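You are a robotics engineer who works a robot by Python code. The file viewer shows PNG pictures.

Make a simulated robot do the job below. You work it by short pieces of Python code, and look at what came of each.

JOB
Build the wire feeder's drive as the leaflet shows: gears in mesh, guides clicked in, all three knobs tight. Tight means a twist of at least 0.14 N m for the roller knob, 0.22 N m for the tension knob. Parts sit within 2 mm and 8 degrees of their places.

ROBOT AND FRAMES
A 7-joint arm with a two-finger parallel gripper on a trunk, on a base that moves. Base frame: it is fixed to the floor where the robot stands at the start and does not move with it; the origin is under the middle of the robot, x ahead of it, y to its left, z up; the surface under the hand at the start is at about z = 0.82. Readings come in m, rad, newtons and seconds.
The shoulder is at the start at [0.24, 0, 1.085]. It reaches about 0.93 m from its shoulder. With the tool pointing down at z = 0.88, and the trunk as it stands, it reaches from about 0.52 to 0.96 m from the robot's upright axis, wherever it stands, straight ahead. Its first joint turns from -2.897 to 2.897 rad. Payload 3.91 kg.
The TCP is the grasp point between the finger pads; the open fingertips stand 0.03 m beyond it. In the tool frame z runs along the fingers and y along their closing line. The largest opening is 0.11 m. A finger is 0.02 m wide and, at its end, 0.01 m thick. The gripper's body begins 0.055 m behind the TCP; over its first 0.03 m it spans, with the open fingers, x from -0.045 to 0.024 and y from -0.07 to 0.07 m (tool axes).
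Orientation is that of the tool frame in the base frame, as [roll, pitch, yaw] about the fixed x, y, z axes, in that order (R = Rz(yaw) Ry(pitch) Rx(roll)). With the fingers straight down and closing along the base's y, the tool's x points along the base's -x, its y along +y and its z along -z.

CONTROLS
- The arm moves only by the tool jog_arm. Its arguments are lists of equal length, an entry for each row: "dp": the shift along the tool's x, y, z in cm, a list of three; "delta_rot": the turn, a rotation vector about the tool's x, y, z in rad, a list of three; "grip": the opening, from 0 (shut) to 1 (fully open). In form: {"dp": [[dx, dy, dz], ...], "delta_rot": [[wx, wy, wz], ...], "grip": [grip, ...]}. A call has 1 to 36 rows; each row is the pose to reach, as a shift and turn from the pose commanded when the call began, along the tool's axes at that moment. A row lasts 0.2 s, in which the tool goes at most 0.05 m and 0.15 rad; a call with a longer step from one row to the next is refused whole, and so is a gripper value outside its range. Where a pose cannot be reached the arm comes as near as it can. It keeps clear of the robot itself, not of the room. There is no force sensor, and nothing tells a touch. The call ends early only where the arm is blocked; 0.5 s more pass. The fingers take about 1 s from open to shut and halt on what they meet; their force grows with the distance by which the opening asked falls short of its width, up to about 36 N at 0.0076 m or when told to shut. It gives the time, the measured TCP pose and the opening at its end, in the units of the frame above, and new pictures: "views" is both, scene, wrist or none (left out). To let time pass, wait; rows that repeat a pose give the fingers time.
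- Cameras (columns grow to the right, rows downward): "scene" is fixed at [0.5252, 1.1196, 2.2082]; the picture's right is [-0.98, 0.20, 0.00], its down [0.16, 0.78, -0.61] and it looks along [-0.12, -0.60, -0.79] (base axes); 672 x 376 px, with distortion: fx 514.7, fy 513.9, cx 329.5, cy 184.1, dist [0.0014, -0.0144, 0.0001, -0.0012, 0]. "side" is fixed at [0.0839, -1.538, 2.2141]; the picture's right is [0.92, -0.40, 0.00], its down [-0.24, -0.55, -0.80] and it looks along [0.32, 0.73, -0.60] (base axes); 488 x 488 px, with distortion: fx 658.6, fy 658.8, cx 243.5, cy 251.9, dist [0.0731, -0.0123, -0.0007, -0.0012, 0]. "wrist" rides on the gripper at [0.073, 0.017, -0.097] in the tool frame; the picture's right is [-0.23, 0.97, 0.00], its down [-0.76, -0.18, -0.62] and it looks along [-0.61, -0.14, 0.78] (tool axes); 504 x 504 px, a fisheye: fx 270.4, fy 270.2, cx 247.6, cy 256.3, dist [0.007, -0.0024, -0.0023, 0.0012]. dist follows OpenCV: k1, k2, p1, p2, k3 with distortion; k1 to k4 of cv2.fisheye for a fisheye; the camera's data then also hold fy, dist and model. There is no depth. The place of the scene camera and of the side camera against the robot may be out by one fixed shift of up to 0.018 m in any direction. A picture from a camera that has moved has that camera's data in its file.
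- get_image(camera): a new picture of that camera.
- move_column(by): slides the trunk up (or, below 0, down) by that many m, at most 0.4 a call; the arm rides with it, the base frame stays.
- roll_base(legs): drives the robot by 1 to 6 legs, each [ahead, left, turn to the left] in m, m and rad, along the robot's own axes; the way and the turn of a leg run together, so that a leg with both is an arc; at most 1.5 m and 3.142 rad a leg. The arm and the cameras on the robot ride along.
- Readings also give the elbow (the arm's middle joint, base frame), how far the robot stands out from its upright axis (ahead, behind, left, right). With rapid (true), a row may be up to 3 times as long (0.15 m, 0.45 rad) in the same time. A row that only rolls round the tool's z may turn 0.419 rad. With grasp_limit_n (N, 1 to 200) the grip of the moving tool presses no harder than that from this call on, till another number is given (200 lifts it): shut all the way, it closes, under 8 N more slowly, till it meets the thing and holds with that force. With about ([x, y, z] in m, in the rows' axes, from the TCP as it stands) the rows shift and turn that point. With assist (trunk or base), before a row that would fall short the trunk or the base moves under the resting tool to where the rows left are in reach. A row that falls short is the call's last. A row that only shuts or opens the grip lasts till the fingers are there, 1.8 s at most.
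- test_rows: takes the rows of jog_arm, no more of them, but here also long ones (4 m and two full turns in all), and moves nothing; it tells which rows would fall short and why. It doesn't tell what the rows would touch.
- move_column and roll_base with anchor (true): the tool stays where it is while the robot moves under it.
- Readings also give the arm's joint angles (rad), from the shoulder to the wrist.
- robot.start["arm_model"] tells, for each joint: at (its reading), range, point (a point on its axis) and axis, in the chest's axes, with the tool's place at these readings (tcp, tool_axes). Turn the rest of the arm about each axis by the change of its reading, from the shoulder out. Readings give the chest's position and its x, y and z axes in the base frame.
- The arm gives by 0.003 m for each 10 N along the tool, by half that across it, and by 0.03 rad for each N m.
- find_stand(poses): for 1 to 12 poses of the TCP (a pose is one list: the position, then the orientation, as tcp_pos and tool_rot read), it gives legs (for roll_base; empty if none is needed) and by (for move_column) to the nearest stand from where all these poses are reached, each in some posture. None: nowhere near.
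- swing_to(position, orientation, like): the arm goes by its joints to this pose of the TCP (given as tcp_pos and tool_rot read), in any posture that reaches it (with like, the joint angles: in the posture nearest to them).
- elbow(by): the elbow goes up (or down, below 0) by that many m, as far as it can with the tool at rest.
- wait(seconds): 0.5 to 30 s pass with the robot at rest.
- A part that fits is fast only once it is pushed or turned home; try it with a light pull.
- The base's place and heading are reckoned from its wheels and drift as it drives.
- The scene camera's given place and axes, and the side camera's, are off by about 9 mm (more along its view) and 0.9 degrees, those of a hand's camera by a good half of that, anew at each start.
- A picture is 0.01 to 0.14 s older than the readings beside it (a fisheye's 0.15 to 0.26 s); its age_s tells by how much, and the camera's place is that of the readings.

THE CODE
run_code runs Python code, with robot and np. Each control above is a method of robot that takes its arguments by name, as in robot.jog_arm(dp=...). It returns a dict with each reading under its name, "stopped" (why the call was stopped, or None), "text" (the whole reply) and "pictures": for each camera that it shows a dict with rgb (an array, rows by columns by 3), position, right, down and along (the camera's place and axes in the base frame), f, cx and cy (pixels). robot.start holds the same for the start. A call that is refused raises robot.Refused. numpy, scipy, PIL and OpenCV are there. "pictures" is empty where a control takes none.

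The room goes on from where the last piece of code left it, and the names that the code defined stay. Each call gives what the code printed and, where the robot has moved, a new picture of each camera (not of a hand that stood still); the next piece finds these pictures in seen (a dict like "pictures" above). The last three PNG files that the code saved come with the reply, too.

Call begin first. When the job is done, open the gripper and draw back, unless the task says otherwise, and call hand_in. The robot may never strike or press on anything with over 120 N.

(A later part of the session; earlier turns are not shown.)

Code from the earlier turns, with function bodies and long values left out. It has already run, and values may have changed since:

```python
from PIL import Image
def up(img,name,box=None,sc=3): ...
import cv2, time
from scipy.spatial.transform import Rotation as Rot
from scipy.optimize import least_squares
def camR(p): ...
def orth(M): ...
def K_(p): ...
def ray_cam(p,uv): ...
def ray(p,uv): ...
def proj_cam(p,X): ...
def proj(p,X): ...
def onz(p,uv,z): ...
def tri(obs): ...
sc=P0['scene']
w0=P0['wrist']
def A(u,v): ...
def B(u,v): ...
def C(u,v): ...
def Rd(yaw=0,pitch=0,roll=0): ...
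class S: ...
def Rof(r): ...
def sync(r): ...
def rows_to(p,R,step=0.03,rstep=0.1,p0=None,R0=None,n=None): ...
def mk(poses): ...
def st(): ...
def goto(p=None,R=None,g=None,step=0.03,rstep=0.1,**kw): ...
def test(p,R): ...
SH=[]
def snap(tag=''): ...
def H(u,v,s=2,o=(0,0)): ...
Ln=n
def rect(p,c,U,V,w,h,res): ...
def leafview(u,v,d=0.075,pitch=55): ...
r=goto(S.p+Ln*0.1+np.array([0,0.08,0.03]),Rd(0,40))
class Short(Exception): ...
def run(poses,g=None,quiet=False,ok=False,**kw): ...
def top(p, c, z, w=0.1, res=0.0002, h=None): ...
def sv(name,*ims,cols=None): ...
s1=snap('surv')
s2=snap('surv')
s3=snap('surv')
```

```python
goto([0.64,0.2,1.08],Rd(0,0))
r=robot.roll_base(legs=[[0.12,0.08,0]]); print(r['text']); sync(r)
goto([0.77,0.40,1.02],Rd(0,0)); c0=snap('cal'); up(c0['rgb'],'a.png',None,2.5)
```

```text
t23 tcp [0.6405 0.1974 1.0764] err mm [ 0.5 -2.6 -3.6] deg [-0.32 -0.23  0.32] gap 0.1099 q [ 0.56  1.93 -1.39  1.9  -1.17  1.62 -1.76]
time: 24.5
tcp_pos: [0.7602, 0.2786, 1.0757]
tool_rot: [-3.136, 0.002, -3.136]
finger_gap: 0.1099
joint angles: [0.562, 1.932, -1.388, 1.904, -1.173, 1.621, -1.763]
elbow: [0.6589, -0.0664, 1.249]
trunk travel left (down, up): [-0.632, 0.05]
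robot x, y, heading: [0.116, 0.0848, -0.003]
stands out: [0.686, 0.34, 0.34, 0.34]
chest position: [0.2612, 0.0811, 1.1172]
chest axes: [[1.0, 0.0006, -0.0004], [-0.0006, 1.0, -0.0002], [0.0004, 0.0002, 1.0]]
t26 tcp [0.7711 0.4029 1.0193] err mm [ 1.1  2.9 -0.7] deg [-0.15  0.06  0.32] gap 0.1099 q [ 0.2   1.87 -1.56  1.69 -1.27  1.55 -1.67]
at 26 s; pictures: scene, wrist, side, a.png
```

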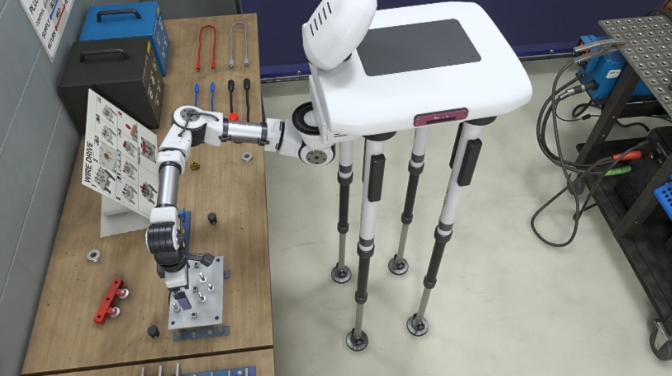

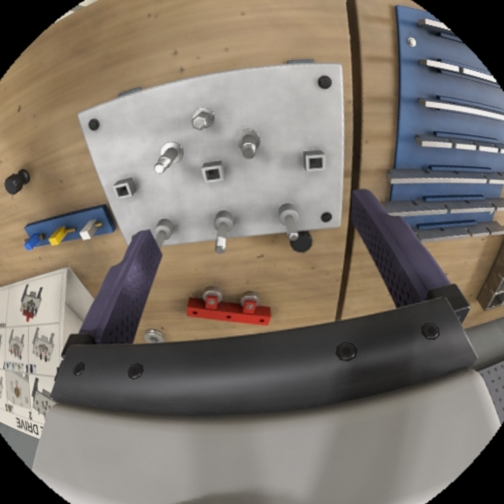

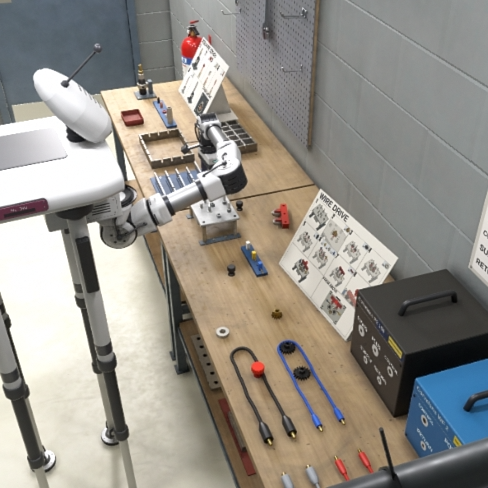

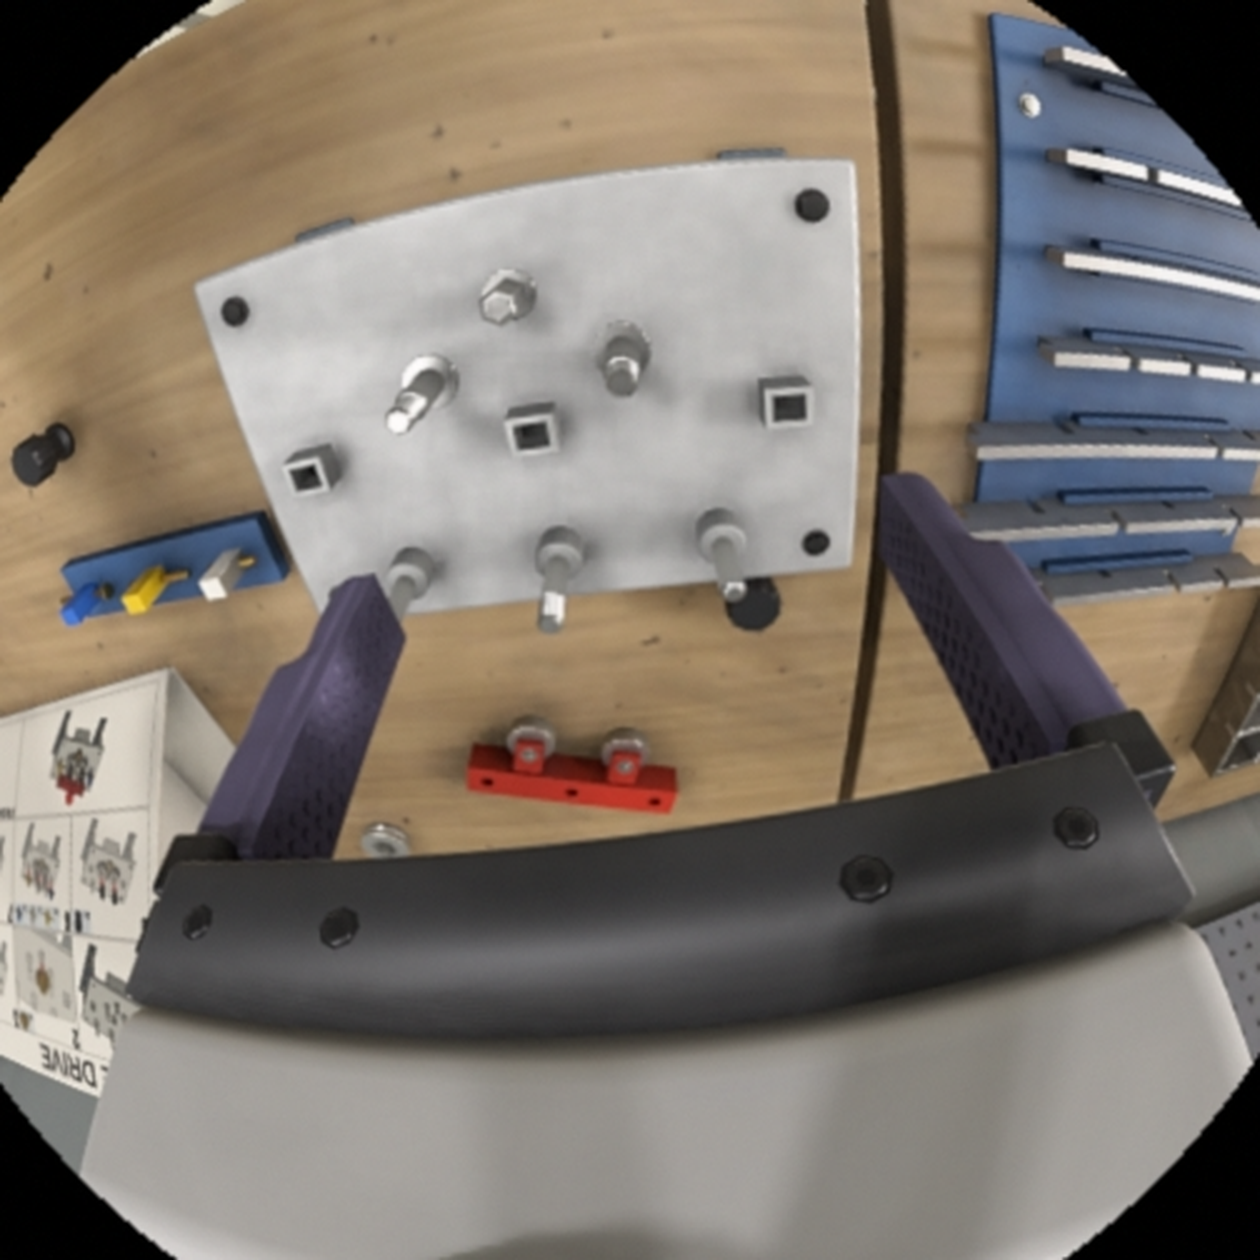

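```python
def snap(tag=''):
    r0=robot.wait(seconds=0.5); S.r=r0
    r=robot.get_image(camera='wrist'); p=r['pictures']['wrist']
    p['tcp']=np.array(S.r['tcp_pos'],float); p['R']=Rof(S.r); p['tag']=tag; p['gap']=S.r['finger_gap']; p['id']=len(SH)
    p['cp']=S.p.copy(); p['cR']=S.R.copy(); p['q']=np.array(S.r['joint angles']); p['chest']=np.array(S.r['chest position'])
    SH.append(p); return p
CAL=[]
CAL.append(snap('cal')); st()
print(CAL[0]['position'],c0['position'],CAL[0]['tcp'],c0['tcp'], np.abs(CAL[0]['rgb'].astype(int)-c0['rgb']).mean())
for yaw,pos in [(45,[0.78,0.42,1.03]),(0,[0.79,0.42,1.06]),(-45,[0.78,0.41,1.03]),(-90,[0.77,0.41,1.03]),(-135,[0.76,0.41,1.03]),(-180,[0.75,0.41,1.03]),(-225,[0.76,0.42,1.03])]:
    goto(pos,Rd(yaw,0),rstep=0.14); CAL.append(snap('cal')); st()
sv('a.png',*[c['rgb'] for c in CAL],cols=4)
```

```text
t26 tcp [0.7711 0.4025 1.0196] err mm [ 1.1  2.5 -0.4] deg [ 0.09 -0.06  0.32] gap 0.1099 q [ 0.21  1.87 -1.56  1.69 -1.28  1.54 -1.67]
[0.6982 0.4171 1.1145] [0.6982 0.4174 1.116 ] [0.7711 0.4025 1.0196] [0.7711 0.4029 1.0193] 13.876830593348451
t28 tcp [0.7813 0.4207 1.0304] err mm [1.3 0.7 0.4] deg [0.1  0.11 0.18] gap 0.1099 q [ 0.14  1.82 -1.51  1.6  -1.32  1.62 -2.46]
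t28 tcp [0.7813 0.4206 1.0305] err mm [1.3 0.6 0.5] deg [ 0.11  0.19 -0.05] gap 0.1099 q [ 0.14  1.82 -1.51  1.6  -1.32  1.62 -2.46]
t30 tcp [0.7925 0.4209 1.0607] err mm [2.5 0.9 0.7] deg [ 0.09 -0.   -0.15] gap 0.1099 q [ 0.14  1.9  -1.53  1.53 -1.24  1.62 -1.73]
t31 tcp [0.7925 0.421  1.0607] err mm [2.5 1.  0.7] deg [0.09 0.   0.15] gap 0.1099 q [ 0.14  1.9  -1.53  1.53 -1.24  1.62 -1.73]
t32 tcp [0.7815 0.4108 1.0301] err mm [1.5 0.8 0.1] deg [ 0.06 -0.23  0.1 ] gap 0.1099 q [ 0.17  1.9  -1.58  1.62 -1.24  1.54 -0.91]
t33 tcp [0.7814 0.4108 1.0301] err mm [1.4 0.8 0.1] deg [ 0.06 -0.15  0.1 ] gap 0.1099 q [ 0.17  1.9  -1.58  1.62 -1.24  1.54 -0.91]
t35 tcp [0.7693 0.4091 1.031 ] err mm [-0.7 -0.9  1. ] deg [-0.06 -0.09 -0.16] gap 0.1099 q [ 0.18  1.92 -1.59  1.66 -1.22  1.52 -0.1 ]
t36 tcp [0.7692 0.4092 1.0311] err mm [-0.8 -0.8  1.1] deg [-0.06 -0.09 -0.05] gap 0.1099 q [ 0.18  1.92 -1.59  1.66 -1.22  1.52 -0.1 ]
t37 tcp [0.7599 0.4093 1.0315] err mm [-0.1 -0.7  1.5] deg [ 0.11  0.1  -0.19] gap 0.1099 q [ 0.19  1.9  -1.56  1.69 -1.24  1.55  0.72]
t38 tcp [0.7602 0.4095 1.0314] err mm [ 0.2 -0.5  1.4] deg [0.06 0.15 0.09] gap 0.1099 q [ 0.19  1.9  -1.56  1.69 -1.24  1.55  0.72]
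t39 tcp [0.7504 0.4091 1.0302] err mm [ 0.4 -0.9  0.2] deg [ 0.02 -0.17  0.  ] gap 0.1099 q [ 0.19  1.92 -1.57  1.72 -1.23  1.52  1.52]
t40 tcp [0.7504 0.4092 1.0301] err mm [ 0.4 -0.8  0.1] deg [ 0.09 -0.17  0.23] gap 0.1099 q [ 0.19  1.92 -1.57  1.72 -1.23  1.52  1.52]
t41 tcp [0.76   0.4182 1.0308] err mm [ 0.  -1.8  0.8] deg [-0.02 -0.06 -0.09] gap 0.1099 q [ 0.16  1.94 -1.6   1.66 -1.21  1.51  2.28]
t42 tcp [0.76   0.4181 1.0308] err mm [ 0.  -1.9  0.8] deg [-0.06 -0.19  0.02] gap 0.1099 q [ 0.16  1.94 -1.6   1.67 -1.21  1.51  2.28]
at 42 s; pictures: scene, wrist, side
```

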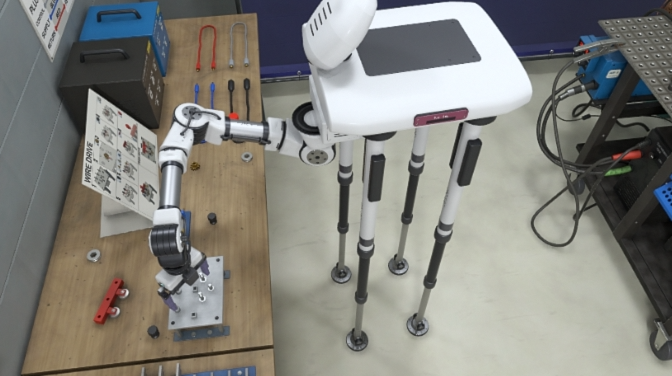

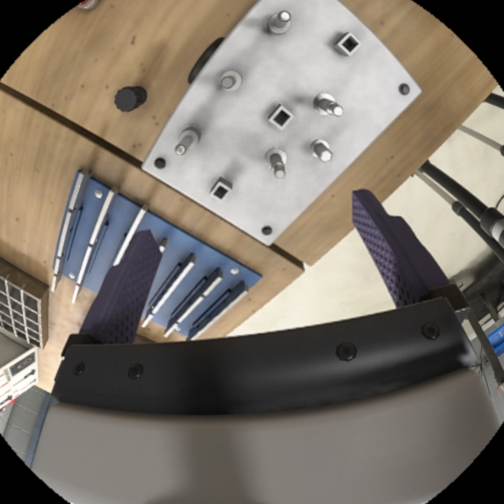

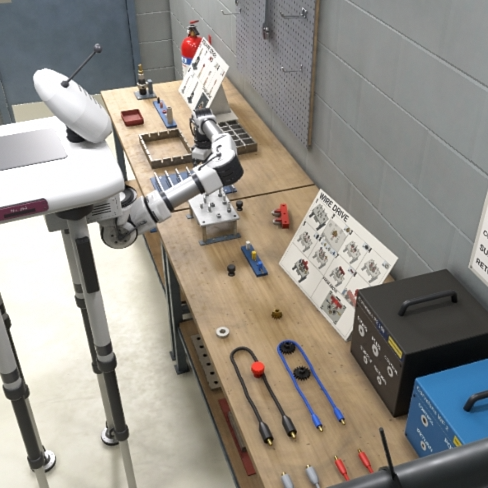

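```python
for pos,R in [([0.77,0.42,1.03],Rd(-180,-20)),([0.77,0.40,1.04],Rd(-90,-20)),([0.77,0.46,1.04],Rd(-90,0,20)),([0.75,0.41,1.03],Rd(0,-20)),([0.76,0.42,1.04],Rd(0,15)),([0.77,0.38,1.04],Rd(0,0,15)),([0.77,0.45,1.04],Rd(0,0,-20)),([0.80,0.42,1.12],Rd(0,0))]:
    goto(pos,R,rstep=0.14,quiet=True); CAL.append(snap('cal')); st()
for c in CAL:
    print((c['R'].T@(c['position']-c['tcp'])*1000).round(1), np.degrees(Rot.from_matrix(c['R'].T@orth(camR(c))).as_rotvec()).round(2))
sv('a.png',*[c['rgb'] for c in CAL[:6]],cols=3)
sv('b.png',*[c['rgb'] for c in CAL[6:12]],cols=3)
sv('c.png',*[c['rgb'] for c in CAL[12:]],cols=2)
```

```text
t44 tcp [0.7703 0.4203 1.0303] err mm [0.3 0.3 0.3] deg [-0.03 -0.05  0.05] gap 0.1099 q [ 0.17  1.88 -1.53  1.85 -1.61  1.56  1.69]
t48 tcp [0.7695 0.4004 1.0395] err mm [-0.5  0.4 -0.5] deg [-0.   -0.14 -0.1 ] gap 0.1099 q [ 0.38  1.66 -1.34  1.84 -1.4   1.42 -0.08]
t49 tcp [0.7693 0.4584 1.0417] err mm [-0.7 -1.6  1.7] deg [0.11 0.03 0.07] gap 0.1099 q [ 0.06  1.89 -1.55  1.73 -1.6   1.58  0.11]
t53 tcp [0.7494 0.4098 1.0302] err mm [-0.6 -0.2  0.2] deg [-0.03 -0.12  0.16] gap 0.1099 q [ 0.14  1.69 -1.42  1.51 -1.12  1.78 -1.69]
t55 tcp [0.759  0.4196 1.0418] err mm [-1.  -0.4  1.8] deg [ 0.09 -0.01  0.17] gap 0.1099 q [ 0.17  1.87 -1.48  1.82 -1.52  1.6  -1.49]
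t57 tcp [0.7701 0.3806 1.0394] err mm [ 0.1  0.6 -0.6] deg [ 0.16 -0.06 -0.26] gap 0.1099 q [ 0.39  1.69 -1.35  1.84 -1.37  1.48 -1.66]
t59 tcp [0.7706 0.4489 1.0396] err mm [ 0.6 -1.1 -0.4] deg [0.03 0.23 0.15] gap 0.1099 q [-0.14  1.88 -1.66  1.32 -1.29  1.91 -1.7 ]
t60 tcp [0.7995 0.4191 1.121 ] err mm [-0.5 -0.9  1. ] deg [-0.21 -0.11  0.15] gap 0.1099 q [ 0.1   1.93 -1.42  1.42 -1.24  1.76 -1.77]
[ 72.7  15.2 -94.9] [-27.52 -34.55  98.81]
[ 74.3  16.2 -96.7] [-27.47 -34.62  98.74]
[ 74.1  15.8 -96.7] [-27.53 -34.58  98.78]
[ 72.8  16.8 -97. ] [-27.4  -34.64  98.84]
[ 72.   18.6 -95.9] [-27.29 -34.67  98.74]
[ 73.   17.3 -98. ] [-27.39 -34.4   98.88]
[ 73.1  15.4 -97.8] [-27.47 -34.52  98.74]
[ 72.7  17.3 -97.8] [-27.64 -34.57  98.72]
[ 73.5  17.7 -95.8] [-27.53 -34.4   98.9 ]
[ 72.5  17.4 -99.4] [-27.38 -34.61  98.56]
[ 73.7  17.4 -95.7] [-27.38 -34.66  98.86]
[ 73.5  15.6 -97.7] [-27.57 -34.52  98.82]
[ 72.6  15.9 -96.4] [-27.34 -34.53  98.87]
[ 72.8  16.1 -96.8] [-27.43 -34.39  98.6 ]
[ 73.   16.  -96.3] [-27.55 -34.62  98.75]
[ 72.6  15.7 -96.2] [-27.5  -34.47  98.74]
at 60 s; pictures: scene, wrist, side, a.png, b.png, c.png
```

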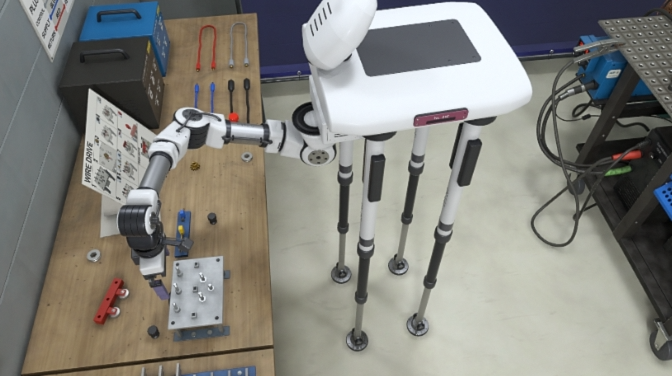

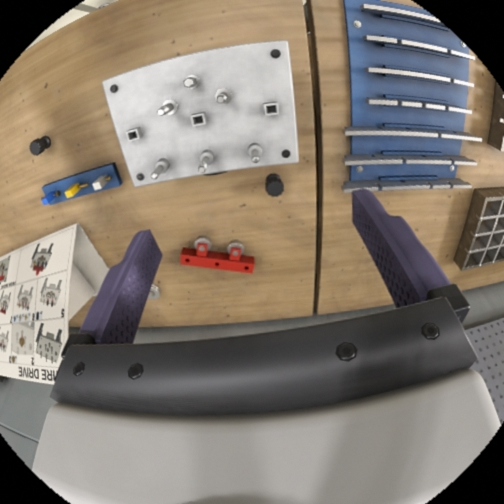

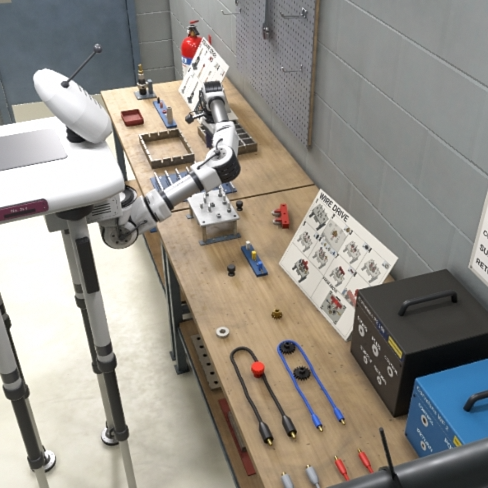

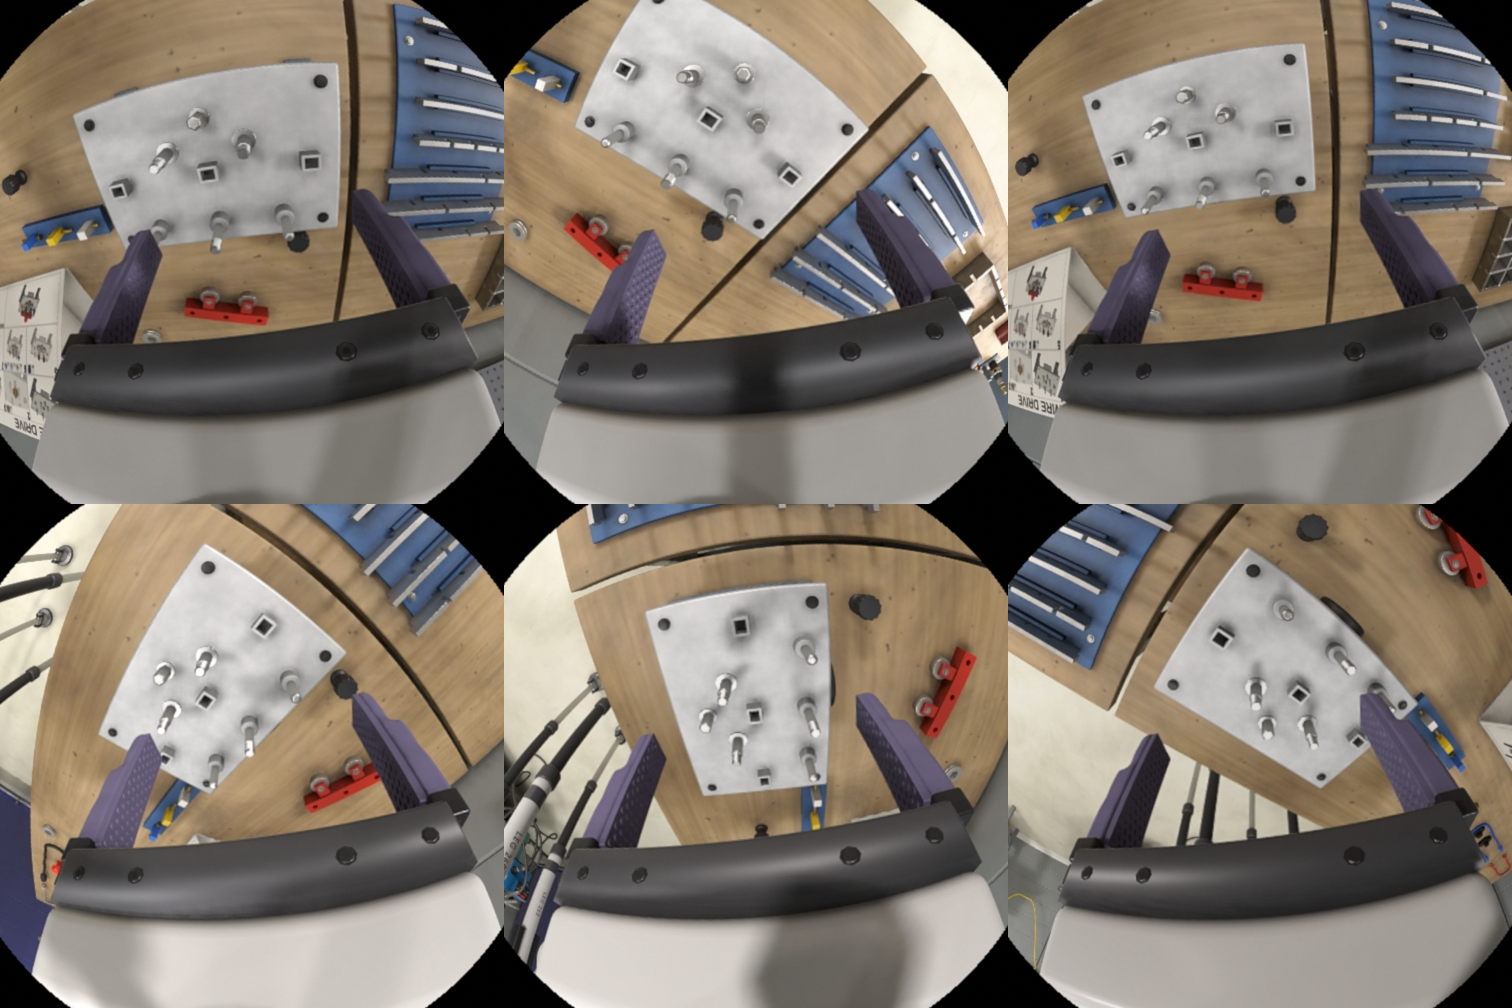

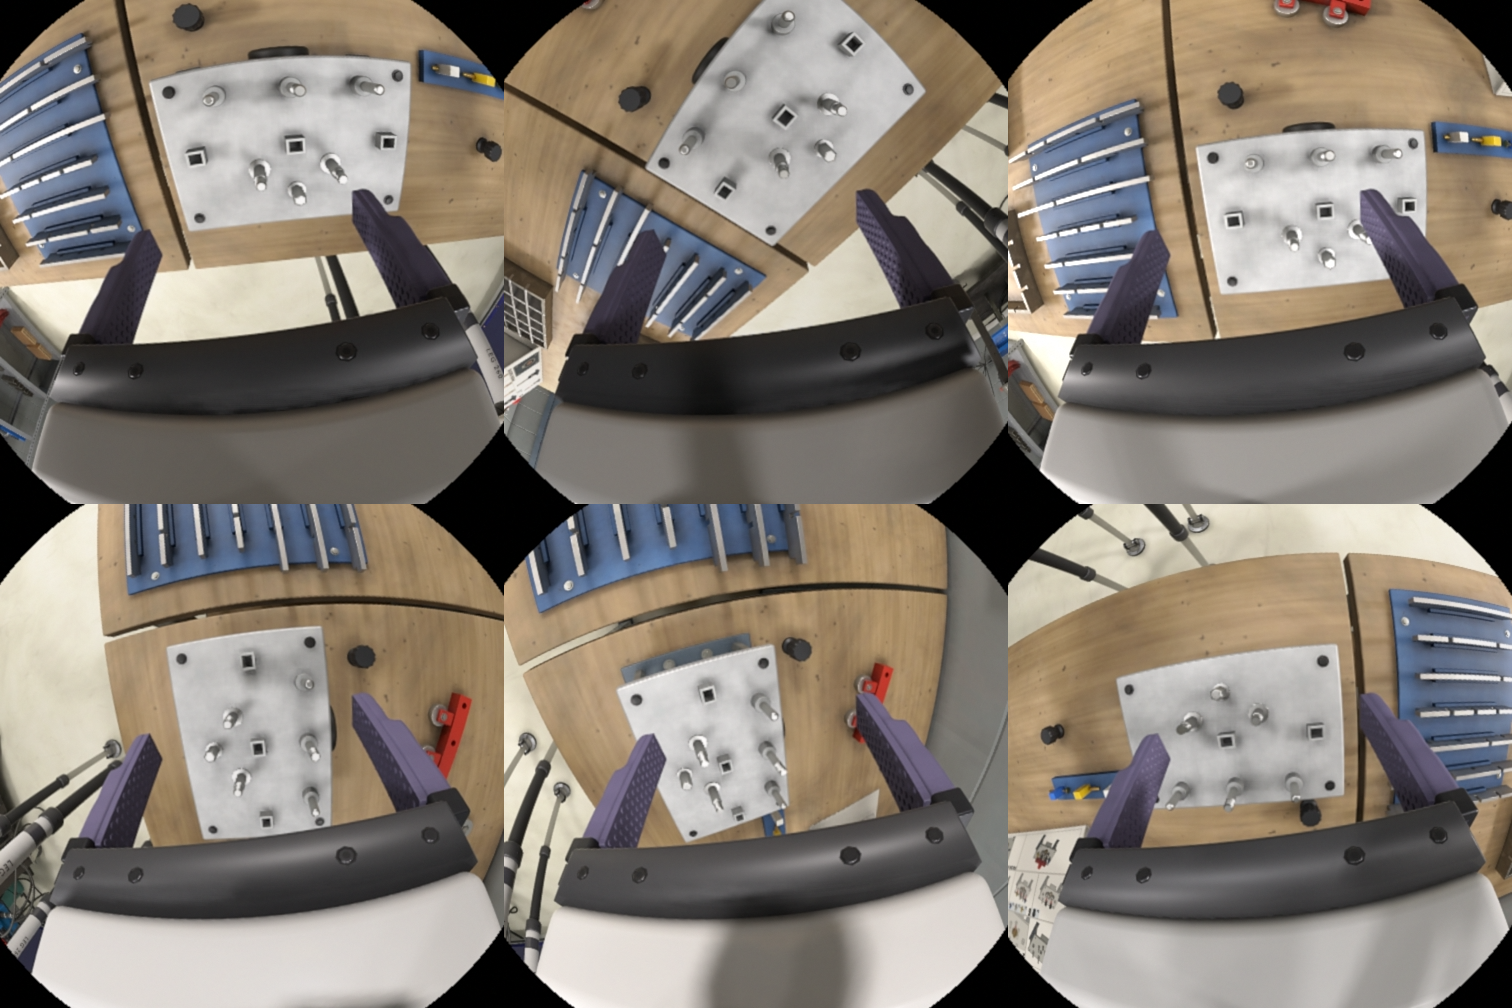

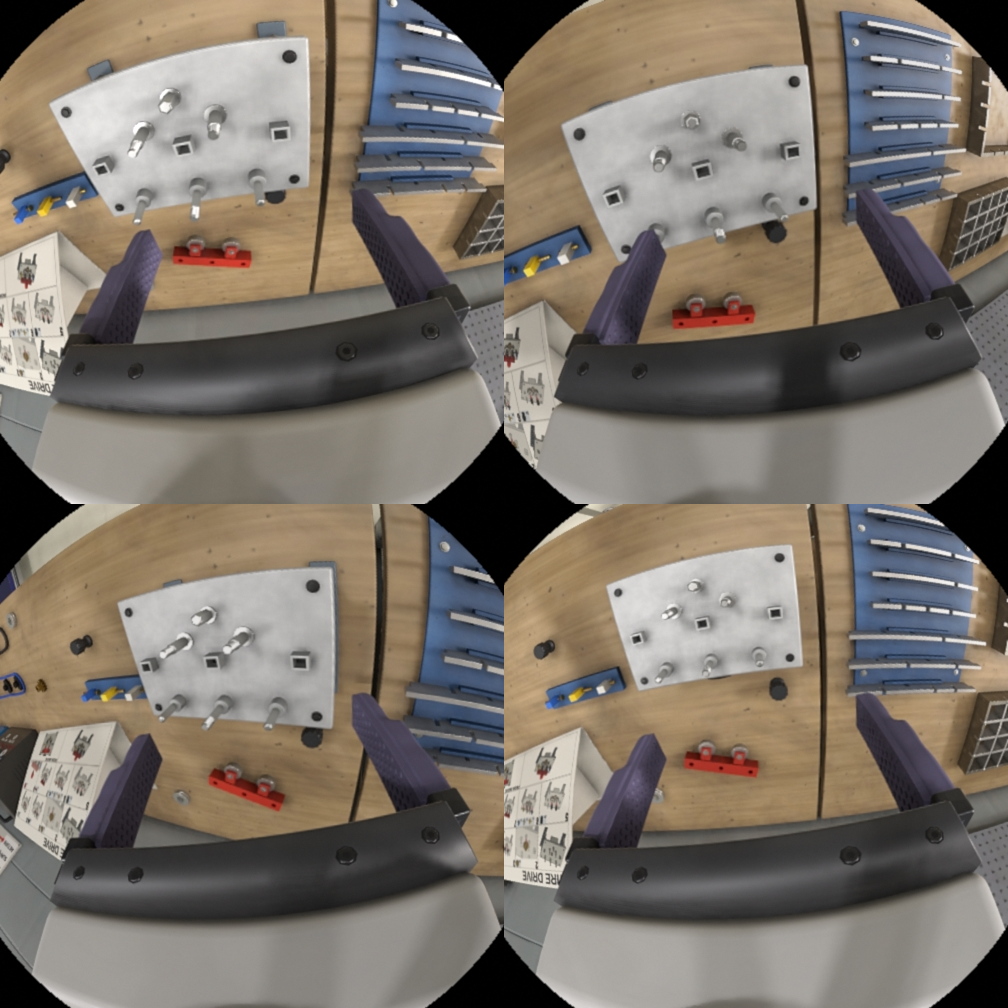

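```python
def T6(k,u,v): return (u-504*(k%3),v-504*((k%6)//3))
F={}
F['bFR']=tri([(CAL[0],(90,125)),(CAL[2],T6(2,1096,104)),(CAL[4],T6(4,712,787))])
F['bFL']=tri([(CAL[0],(320,81)),(CAL[2],T6(2,1290,60)),(CAL[4],T6(4,665,624))])
F['bBL']=tri([(CAL[0],(323,217)),(CAL[2],T6(2,1300,181)),(CAL[4],T6(4,812,602))])
F['bBR']=tri([(CAL[1],T6(1,590,122)),(CAL[6],T6(6,399,76)),(CAL[8],T6(8,1414,144))])
F['sL']=tri([(CAL[0],(311,162)),(CAL[2],T6(2,1285,129)),(CAL[4],T6(4,740,626)),(CAL[6],T6(6,196,157))])
F['sM']=tri([(CAL[0],(208,174)),(CAL[2],T6(2,1195,142)),(CAL[4],T6(4,755,716)),(CAL[6],T6(6,295,146))])
F['sR']=tri([(CAL[0],(119,191)),(CAL[2],T6(2,1119,160)),(CAL[6],T6(6,388,142))])
for k,v in F.items(): print(k,v)
zp=0.92
sv('a.png',*[top(CAL[i],[0.77,0.42],F['bFL'][0][2]-0.001,0.24,0.0003,0.18) for i in (0,4,6,13)],cols=2)
```

```text
bFR (array([0.6957, 0.287 , 0.9111]), [array([-1.1, -0.1]), array([0.6, 0.8]), array([-0.6, -0.4])])
bFL (array([0.7127, 0.4664, 0.9141]), [array([-0.3,  0.7]), array([-1.5,  0.8]), array([-1.9, -1.4])])
bBL (array([0.8269, 0.4557, 0.9144]), [array([-0.6,  0.8]), array([-0.6,  0.5]), array([-1.6, -1.5])])
bBR (array([0.8096, 0.2757, 0.9157]), [array([-1.7, -0.2]), array([-1.3,  0.6]), array([-0.5, -0.4])])
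sL (array([0.7708, 0.4489, 0.9234]), [array([-0.7,  0.4]), array([-2.1,  0.3]), array([-0.6, -1.4]), array([-1.5,  0.5])])
sM (array([0.7635, 0.3718, 0.9251]), [array([-1. ,  0.9]), array([-0.8,  0.6]), array([-1.5, -0.8]), array([-1.1, -0.5])])
sR (array([0.7563, 0.2941, 0.9234]), [array([-1.8,  0.4]), array([-0.1,  0.2]), array([-2. , -0.5])])
at 60 s; pictures: a.png
```

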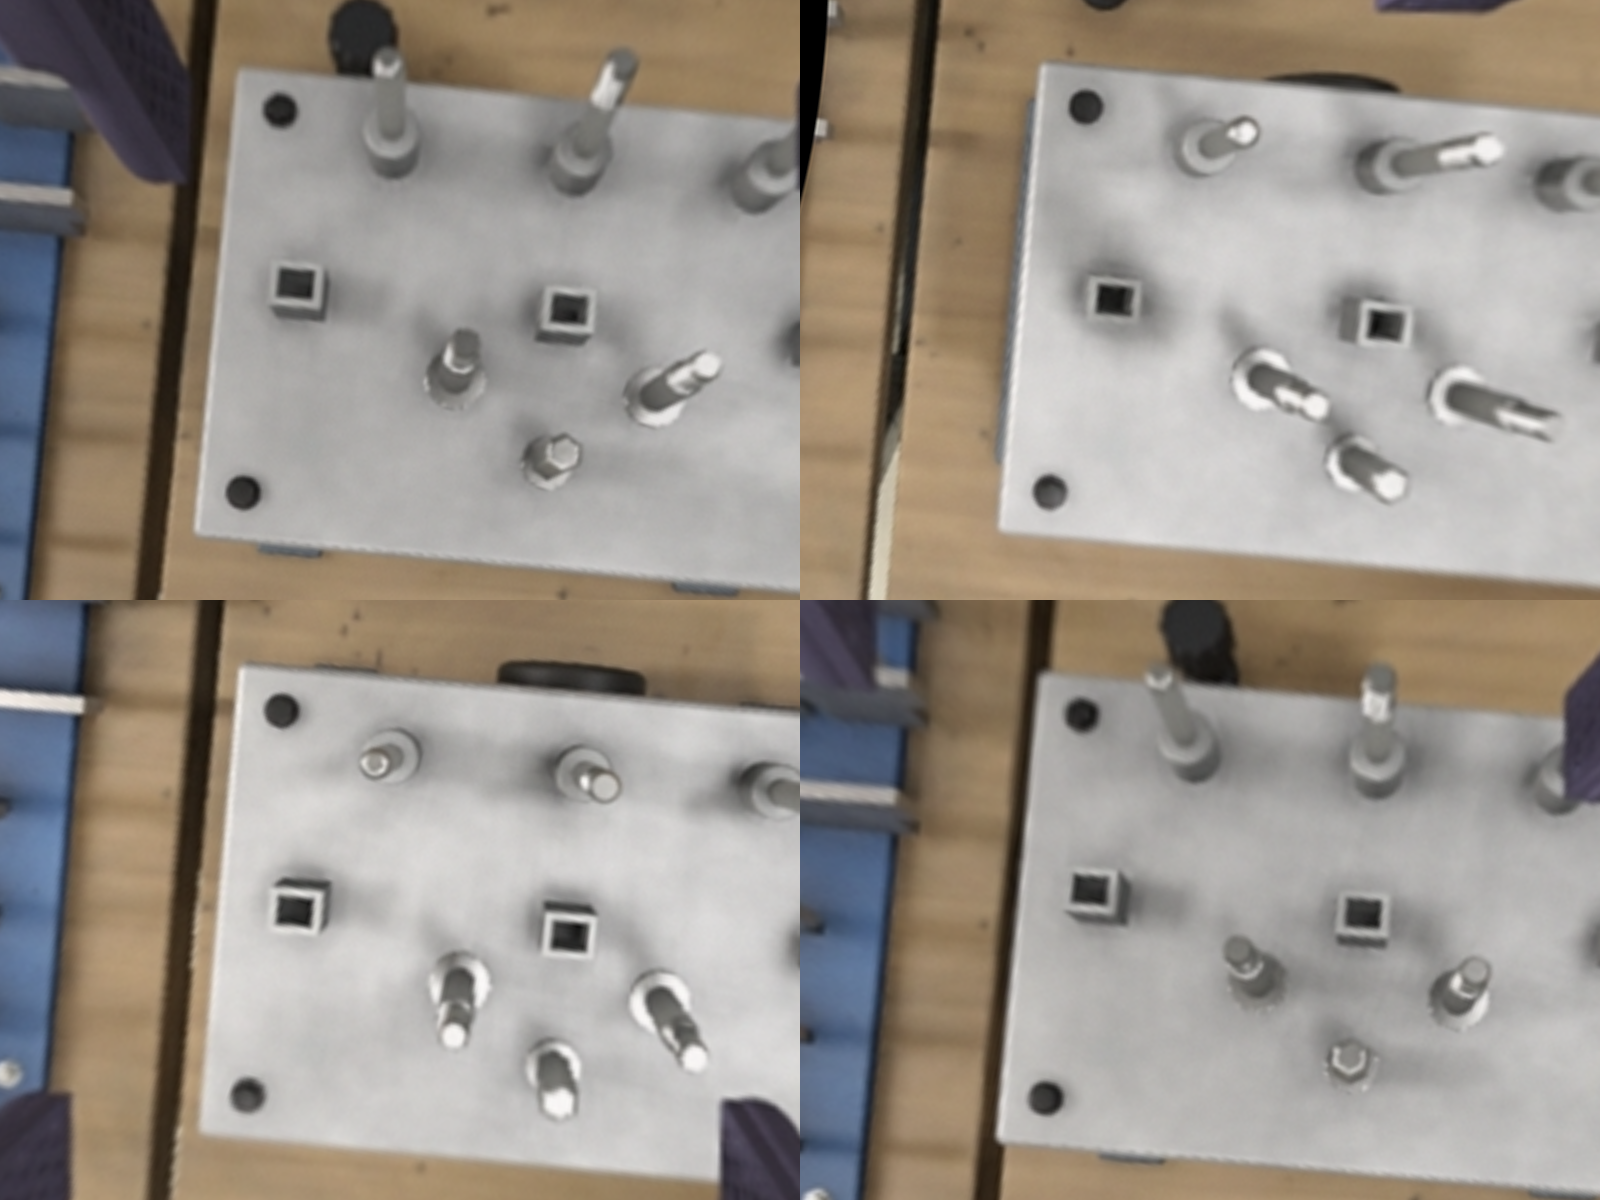

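```python
from scipy import ndimage as ndi
def gray(im): return im.astype(np.float32)@np.array([.3,.55,.15],np.float32)
HM=np.zeros((504,504),np.uint8)
cv2.fillPoly(HM,[np.array([(0,504),(30,440),(48,395),(62,332),(78,328),(108,262),(135,226),(154,225),(166,254),(142,336),(250,326),(390,302),(348,222),(348,186),(372,184),(390,208),(408,214),(452,280),(470,284),(482,360),(504,400),(504,504)],np.int32)],1)
yy,xx=np.mgrid[:504,:504]; OUT=(np.hypot(xx-247.6,yy-256.3)>285)
def ok_px(uv,mask=None,m=6):
    mask=HM if mask is None else mask
    uv=np.atleast_2d(uv); i=np.round(uv).astype(int); g=(i[:,0]>=m)&(i[:,0]<504-m)&(i[:,1]>=m)&(i[:,1]<504-m)
    ii=np.clip(i,0,503); return g&(mask[ii[:,1],ii[:,0]]==0)&~OUT[ii[:,1],ii[:,0]]
def blob(p,X,rad,mask=None,area=None):
    res=0.0002; w=0.024; X=np.array(X,float)
    for it in range(2):
        ring=X+np.array([[np.cos(a),np.sin(a),0] for a in np.arange(8)*np.pi/4])*(rad+0.001)
        if not ok_px(proj(p,ring),mask,3).all(): return None
        g=gray(top(p,X,X[2],w,res)); n=g.shape[0]; y,x=np.mgrid[:n,:g.shape[1]]; rr=np.hypot(x-w/2/res,y-w/2/res)*res
        lo=np.percentile(g[rr<rad*0.8],40); hi=np.percentile(g[(rr>rad)&(rr<rad+0.003)],75)
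        if hi-lo<35: return None
        lab,nl=ndi.label(g<(lo+hi)/2)
        if nl==0: return None
        cnt=np.bincount(lab[rr<rad*0.8],minlength=nl+1); cnt[0]=0; k=cnt.argmax()
        if k==0: return None
        m=ndi.binary_fill_holes(lab==k); a=m.sum()*res*res*1e6
        if area and not(area[0]<a<area[1]): return None
        X=X+np.array([-(y[m].mean()*res-w/2),-(x[m].mean()*res-w/2),0])
    return proj(p,X)[0],a
names=list(F); OB=[]
for i,c in enumerate(CAL):
    s_=''
    for j,k in enumerate(names):
        b=blob(c,F[k][0],0.0052,area=(50,125))
        if b: OB.append((i,j,b[0])); s_+=' %s:%.0f'%(k,b[1])
    print(i,s_)
tc0=np.mean([c['R'].T@(c['position']-c['tcp']) for c in CAL],0); Rc0=Rot.from_matrix([c['R'].T@orth(camR(c)) for c in CAL]).mean().as_matrix()
print(tc0)
def rv(v): return Rot.from_rotvec(v).as_matrix()
def toolpose(c,src):
    if src=='cmd': return c['cp'],c['cR']
    if src=='tcp': return c['tcp'],c['R']
    if src=='cam':
        R=orth(camR(c))@Rc0.T; return c['position']-R@tc0,R
def ba(src,sp=0.0006,sr=0.002):
    N=len(CAL); M=len(names)
    def f(x):
        tc=tc0+x[:3]; Rc=Rc0@rv(x[3:6]); X=x[6:6+3*M].reshape(M,3); D=x[6+3*M:].reshape(N,6); out=[]
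        for i,c in enumerate(CAL):
            p,R=toolpose(c,src); p=p+D[i,:3]; R=rv(D[i,3:])@R
            ob=[o for o in OB if o[0]==i]
            out.append(((proj_cam(c,(X[[o[1] for o in ob]]-(p+R@tc))@(R@Rc))-np.array([o[2] for o in ob]))/0.2).ravel())
        out.append((D[:,:3]/sp).ravel()); out.append((D[:,3:]/sr).ravel())
        return np.concatenate(out)
    x0=np.r_[np.zeros(6),np.array([F[k][0] for k in names]).ravel(),np.zeros(6*N)]
    s=least_squares(f,x0,loss='soft_l1',f_scale=2,x_scale=1e-3); x=s.x
    D=x[6+3*M:].reshape(N,6); cov=np.linalg.inv(s.jac.T@s.jac)
    print(src,'cost',s.cost,'dt',x[:3]*1000,'+-',np.sqrt(np.diag(cov))[:3]*1000,'dR',np.degrees(x[3:6]),'px rms',0.2*np.sqrt(np.mean(s.fun[:2*len(OB)]**2)),'dev',D.std(0)[:3]*1000,np.degrees(D.std(0)[3:]))
    return x
for src in ('cmd','tcp','cam'):
    x=ba(src)
    if src=='cmd': print(x[6:27].reshape(7,3)); print(x[27:].reshape(-1,6)*[1000,1000,1000,57.3,57.3,57.3])
```

```text
0  bFR:88 bFL:86 bBL:81 sL:82 sM:79 sR:77
1  bFL:86 bBL:83 bBR:86 sL:80 sM:81 sR:83
2  bFR:88 bFL:84 bBL:81 bBR:82 sL:80 sM:77 sR:75
3  bFR:86 bFL:85 bBL:83 sL:80 sM:74
4  bFR:81 bFL:84 bBL:83 sL:77 sM:74 sR:70
5  bFR:84 bFL:87 bBL:87 sL:81 sM:76
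6  bFL:84 bBL:87 bBR:87 sL:81 sM:81 sR:80
7  bFR:90 bFL:82 bBL:85 sL:80 sM:81
8  bFL:79 bBL:84 bBR:84 sL:79 sM:77
9  bFL:84 bBL:84 sL:78 sM:75
10  bFL:81 bBL:81 sL:76 sM:69 sR:68
11  bFR:87 bFL:82 bBL:79 sL:77 sM:75
12  bFR:90 bFL:87 bBL:83 bBR:83 sL:78 sM:77 sR:77
13  bFR:88 bFL:85 bBL:81 sL:80 sM:78 sR:79
14  bFR:88 bFL:83 bBL:82 sL:80 sM:80 sR:73
15  bFR:85 bFL:83 bBL:78 bBR:79 sL:75 sM:71 sR:73
[ 0.0731  0.0165 -0.0968]
cmd cost 36.01302510156538 dt [ 2.3475 -1.3634  5.4361] +- [0.5213 0.4363 1.1917] dR [-0.6812  0.5454 -0.6509] px rms 0.06279345404967404 dev [0.5188 0.6288 0.5736] [0.0598 0.0373 0.0948]
[[0.6965 0.2862 0.9087]
 [0.7106 0.4652 0.909 ]
 [0.8259 0.4561 0.9088]
 [0.8117 0.2773 0.9091]
 [0.7692 0.4487 0.9202]
 [0.7631 0.3712 0.9201]
 [0.757  0.2935 0.9201]]
[[ 0.5803  1.3017 -1.5076  0.035  -0.02    0.1938]
 [ 0.3206  0.6317 -0.1178  0.0491  0.0296 -0.0486]
 [ 0.701   0.409  -0.0852  0.0604 -0.0533 -0.0313]
 [ 0.7398  0.7699 -0.1937  0.0631 -0.0587 -0.0364]
 [ 0.1789 -0.47    0.5174 -0.045  -0.0319 -0.0295]
 [-0.151   0.2639  0.3861  0.0267 -0.0018 -0.0769]
 [ 0.5575 -0.026   0.1268  0.0027 -0.0621  0.1127]
 [ 0.0074 -0.5215  0.7344 -0.0334 -0.0173  0.0014]
 [-0.2832 -0.0968 -0.4432 -0.0232  0.0122 -0.0166]
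 [-0.0843  0.242  -0.1707 -0.0002  0.0118  0.0124]
 [-1.0962  0.1264  0.4408 -0.0074  0.064  -0.0294]
 [-0.5405 -0.3065  0.3535 -0.0152  0.0129  0.0282]
 [-0.8757 -0.6397  0.6604 -0.0798  0.0293 -0.0059]
 [ 0.074   0.3562 -0.7123  0.0934  0.0013 -0.24  ]
 [ 0.01   -0.8237 -0.6712 -0.0717  0.0549  0.1489]
 [-0.3342 -1.2322  0.1914 -0.147   0.0327 -0.0192]]
tcp cost 24.594666368805505 dt [ 2.4826 -1.6445  4.717 ] +- [0.5143 0.4341 1.1003] dR [-0.6613  0.5513 -0.6735] px rms 0.05879133427962224 dev [0.4922 0.5233 0.3901] [0.0292 0.0281 0.0659]
cam cost 26.493744972005345 dt [ 2.3618 -1.7523  4.4241] +- [0.508  0.4378 1.1164] dR [-0.6664  0.5436 -0.7055] px rms 0.06012362977514551 dev [0.4017 0.4919 0.5764] [0.0293 0.0339 0.0693]
at 60 s; pictures: none, as the robot has not moved
```

```python
def toolpose(c,src='mix'):
    if src=='cmd': return c['cp'],c['cR']
    if src=='tcp': return c['tcp'],c['R']
    if src=='cam':
        R=orth(camR(c))@Rc0.T; return c['position0' if 'position0' in c else 'position']-R@tc0,R
    L=[toolpose(c,s) for s in (('cmd','tcp','cam') if src=='mix' else ('tcp','cam'))]
    return np.mean([l[0] for l in L],0),Rot.from_matrix([l[1] for l in L]).mean().as_matrix()
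x=ba('meas',0.0004,0.001)
x=ba('mix',0.0004,0.001)
print(x[27:].reshape(-1,6)*[1000,1000,1000,57.3,57.3,57.3])
TC=tc0+x[:3]; RC=Rc0@rv(x[3:6]); FX=x[6:27].reshape(7,3); D=x[27:].reshape(-1,6)
print(FX)
def setpose(c,p,R):
    d=dict(c); d['tp']=p; d['tR']=R; d['position']=p+R@TC; M=R@RC; d['right'],d['down'],d['along']=M.T; return d
CV=[]
for c,d in zip(CAL,D):
    p,R=toolpose(c); CV.append(setpose(c,p+d[:3],rv(d[3:])@R))
PC=FX[:4].mean(0); e=(FX[1]-FX[0]+FX[2]-FX[3]); PY=np.arctan2(-e[0],e[1]); print(PC,np.degrees(PY))
RP=rv([0,0,PY]); print((FX-PC)@RP*1000)
def W(u,v,w=0): return PC+RP@np.array([u,v,w])/1000.
def ptop(p,u,v,w,size=40,res=0.1,h=None):
    return rect(p,W(u,v,w),-RP[:,1],-RP[:,0],size/1000,(h or size)/1000,res/1000)
def grid(im,res,step=10,col=(255,0,0)):
    im=im.copy(); h,w=im.shape[:2]; k=step/res
    for i in range(-20,21):
        for j in range(-20,21):
            x=w/2+i*k; y=h/2+j*k
            if 0<=x<w and 0<=y<h: cv2.drawMarker(im,(int(round(x)),int(round(y))),col if (i or j) else (0,255,0),cv2.MARKER_CROSS,7,1)
    return im
sv('a.png',*[grid(ptop(CV[i],0,0,0,160,0.2,130),0.2) for i in (13,6,12,9)],cols=2)
```

```text
meas cost 29.817725961561024 dt [ 2.4928 -1.5858  4.5642] +- [0.3767 0.3435 0.7574] dR [-0.6729  0.5218 -0.6743] px rms 0.06809414171945345 dev [0.3789 0.3853 0.2366] [0.0154 0.0136 0.0363]
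mix cost 22.274615385158683 dt [ 2.5127 -1.4885  4.8687] +- [0.3738 0.3353 0.7596] dR [-0.6942  0.5288 -0.6755] px rms 0.06644872506311866 dev [0.2672 0.2782 0.1901] [0.0159 0.0118 0.0344]
[[ 0.0379  0.0008 -0.323  -0.0099  0.0052  0.0431]
 [-0.0476  0.5269 -0.0819  0.0163  0.0094  0.0144]
 [-0.23   -0.0548 -0.2104  0.0146  0.0069 -0.0513]
 [ 0.1609  0.1369 -0.0431  0.0156 -0.0125 -0.0138]
 [ 0.5672 -0.0824  0.3293 -0.0057 -0.0218  0.0325]
 [-0.1019  0.1583 -0.3411  0.0111 -0.0082 -0.0415]
 [ 0.2012 -0.4121  0.0815 -0.022  -0.0136  0.0078]
 [ 0.1693  0.3751  0.2624  0.0149 -0.009   0.002 ]
 [-0.5752 -0.1866 -0.081  -0.0057  0.0205  0.0193]
 [ 0.1951  0.2482 -0.1551  0.0059 -0.0064  0.0156]
 [-0.3629  0.3531  0.1307  0.0035  0.0157  0.0025]
 [-0.2236 -0.0295  0.1881 -0.0008  0.0062 -0.0014]
 [ 0.0369 -0.3977  0.1525 -0.0269 -0.0044  0.0011]
 [ 0.2661  0.0368  0.0631  0.0214 -0.007  -0.0674]
 [ 0.0609 -0.2706 -0.0652 -0.025   0.0109  0.0637]
 [-0.1805 -0.3769  0.0798 -0.0223  0.0121 -0.0452]]
[[0.6968 0.2859 0.9096]
 [0.7108 0.4649 0.9099]
 [0.826  0.4559 0.9097]
 [0.8121 0.2771 0.9099]
 [0.7693 0.4485 0.9211]
 [0.7633 0.3709 0.921 ]
 [0.7573 0.2933 0.9209]]
[0.7614 0.3709 0.9098] -4.453929139063488
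[[-57.8015 -89.8276  -0.1627]
 [-57.7943  89.7552   0.1193]
 [ 57.7943  89.7202  -0.0857]
 [ 57.8015 -89.6478   0.1291]
 [  1.8314  77.9159  11.3312]
 [  1.8764   0.1467  11.1726]
 [  1.9371 -77.7539  11.1365]]
at 60 s; pictures: a.png
```

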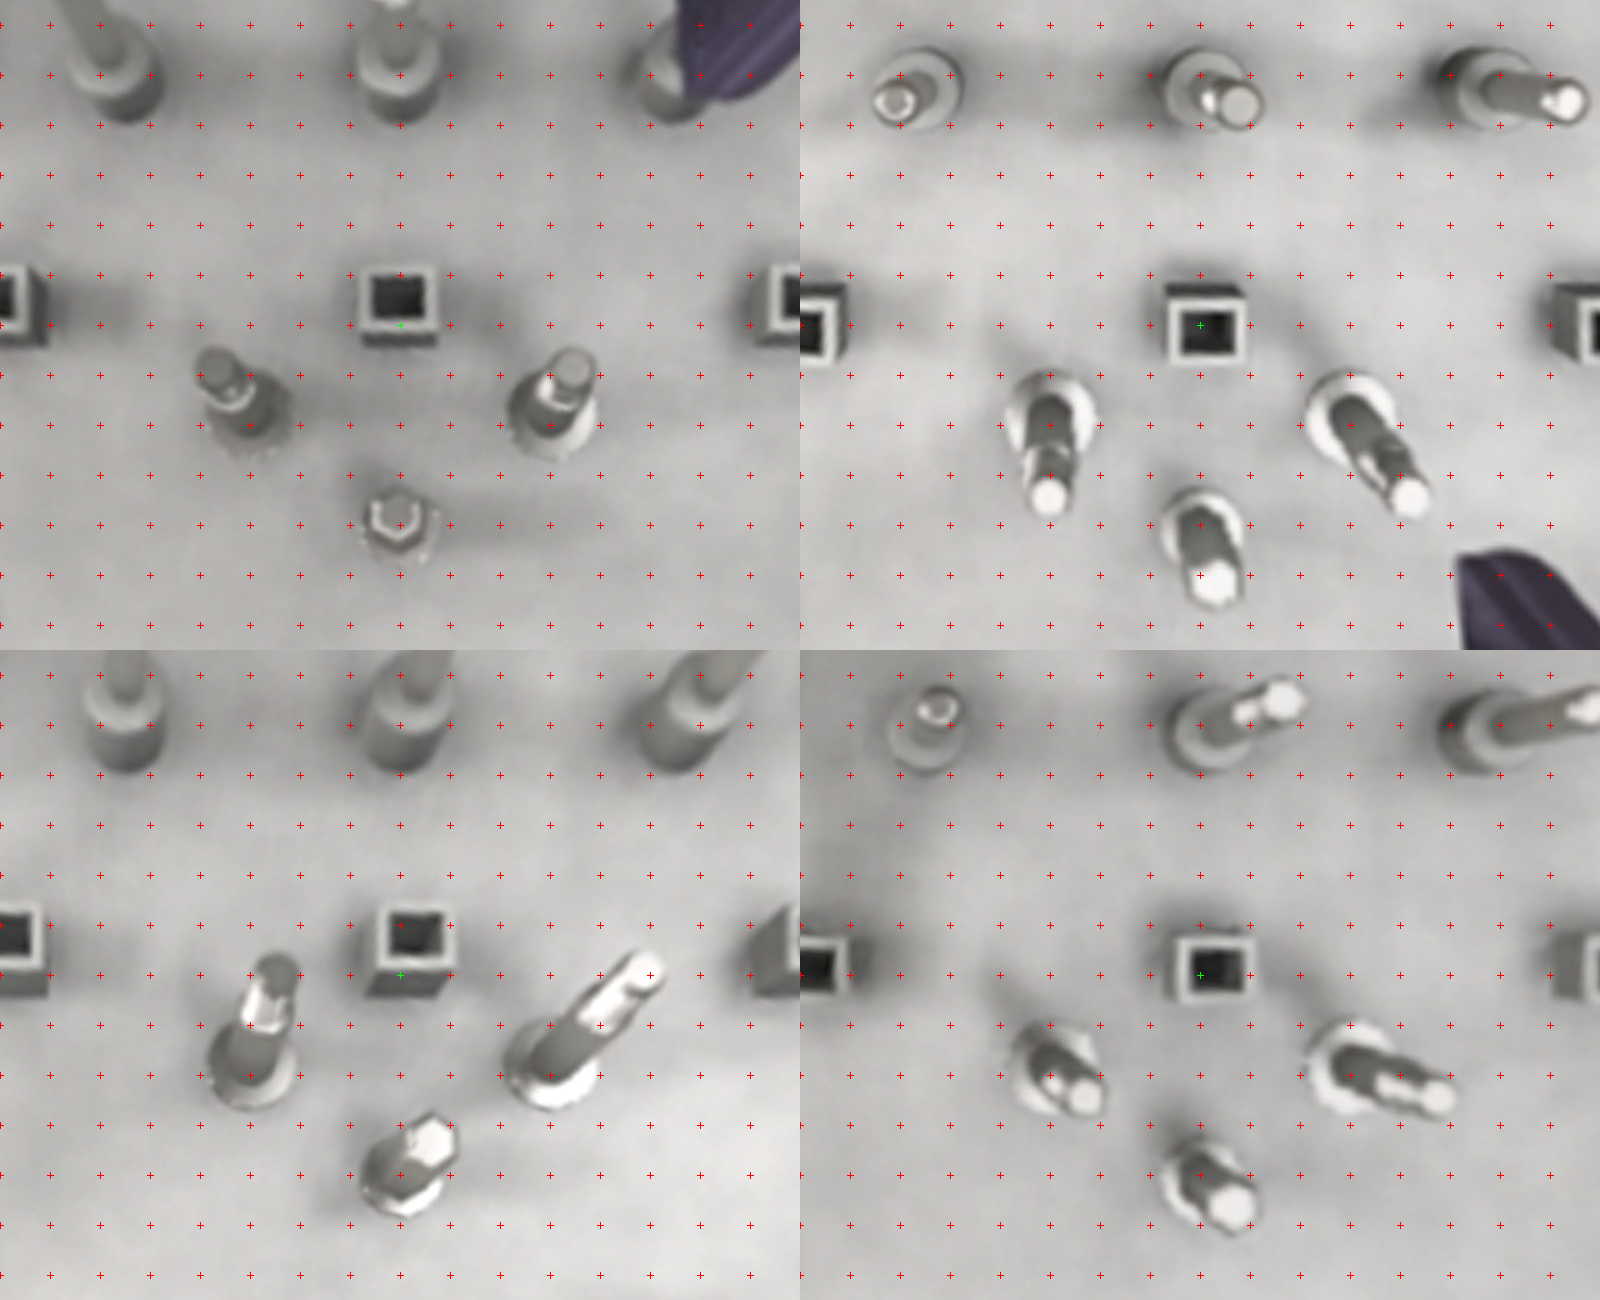

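```python
def px2(i,org,pt): 
    return (CV[i],proj(CV[i],W(-(pt[1]-org[1])*0.2,-(pt[0]-org[0])*0.2,0))[0])
O={13:(400,325),6:(1200,325),12:(400,975),9:(1200,975)}
for k,d in dict(L={13:(216,368),6:(1048,497),12:(276,974),9:(1085,1097)},R={13:(574,369),6:(1409,497),12:(644,970),9:(1437,1097)},P={13:(396,513),6:(1213,581),12:(432,1142),9:(1233,1207)},aL={6:(894,102),9:(938,709)},aM={6:(1238,105),9:(1283,699)}).items():
    X,e=tri([px2(i,O[i],pt) for i,pt in d.items()]); print(k,((X-PC)@RP*1000).round(2),e)
PM=np.array([[-58,-90,0],[-58,90,0],[58,90,0],[58,-90,0],[2,78,11.25],[2,0,11.25],[2,-78,11.25]])/1000
def ba2(views,OB,sp=0.0004,sr=0.001):
    N=len(views)
    def f(x):
        tc=tc0+x[:3]; Rc=Rc0@rv(x[3:6]); M=PM.copy(); M[4:,2]+=x[10]; X=x[6:9]+M@rv([0,0,x[9]]).T; D=x[11:].reshape(N,6); out=[]
        for i,c in enumerate(views):
            p,R=toolpose(c); p=p+D[i,:3]; R=rv(D[i,3:])@R
            ob=[o for o in OB if o[0]==i]
            out.append(((proj_cam(c,(X[[o[1] for o in ob]]-(p+R@tc))@(R@Rc))-np.array([o[2] for o in ob]))/0.12).ravel())
        out.append((D[:,:3]/sp).ravel()); out.append((D[:,3:]/sr).ravel())
        return np.concatenate(out)
    x0=np.r_[np.zeros(6),PC,PY,0,np.zeros(6*N)]
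    s=least_squares(f,x0,loss='soft_l1',f_scale=2,x_scale=1e-3); x=s.x
    D=x[11:].reshape(N,6); cov=np.linalg.inv(s.jac.T@s.jac)
    print('cost',s.cost,'dt',x[:3]*1000,'+-',np.sqrt(np.diag(cov))[:3]*1000,'dR',np.degrees(x[3:6]),'px rms',0.12*np.sqrt(np.mean(s.fun[:2*len(OB)]**2)),'dev',D.std(0)[:3]*1000,np.degrees(D.std(0)[3:]),x[6:11])
    return x
x=ba2(CAL,OB)
```

```text
L [-18.09  30.08  35.78] [array([-0. , -0.2]), array([ 0., -0.]), array([-0.1,  0.2]), array([ 0. , -0.1])]
R [-18.02 -29.91  36.21] [array([0.1, 0.2]), array([0.1, 0.1]), array([ 0.1, -0.3]), array([0. , 0.1])]
P [-40.5    0.16  20.74] [array([-0.2, -0.2]), array([0.4, 0.4]), array([0.3, 0.1]), array([ 0.4, -0.2])]
aL [47.74 55.27 38.23] [array([0.1, 0.1]), array([ 0.1, -0.1])]
aM [48.04  0.36 47.22] [array([0.1, 0.1]), array([ 0.1, -0.1])]
cost 64.9905642281817 dt [ 2.7493 -1.5728  4.4086] +- [0.1775 0.2544 0.5731] dR [-0.679   0.5319 -0.5874] px rms 0.08944458107767891 dev [0.2706 0.3184 0.2492] [0.0214 0.0137 0.0525] [ 0.7613  0.3709  0.9095 -0.079  -0.0001]
at 60 s; pictures: none, as the robot has not moved
```

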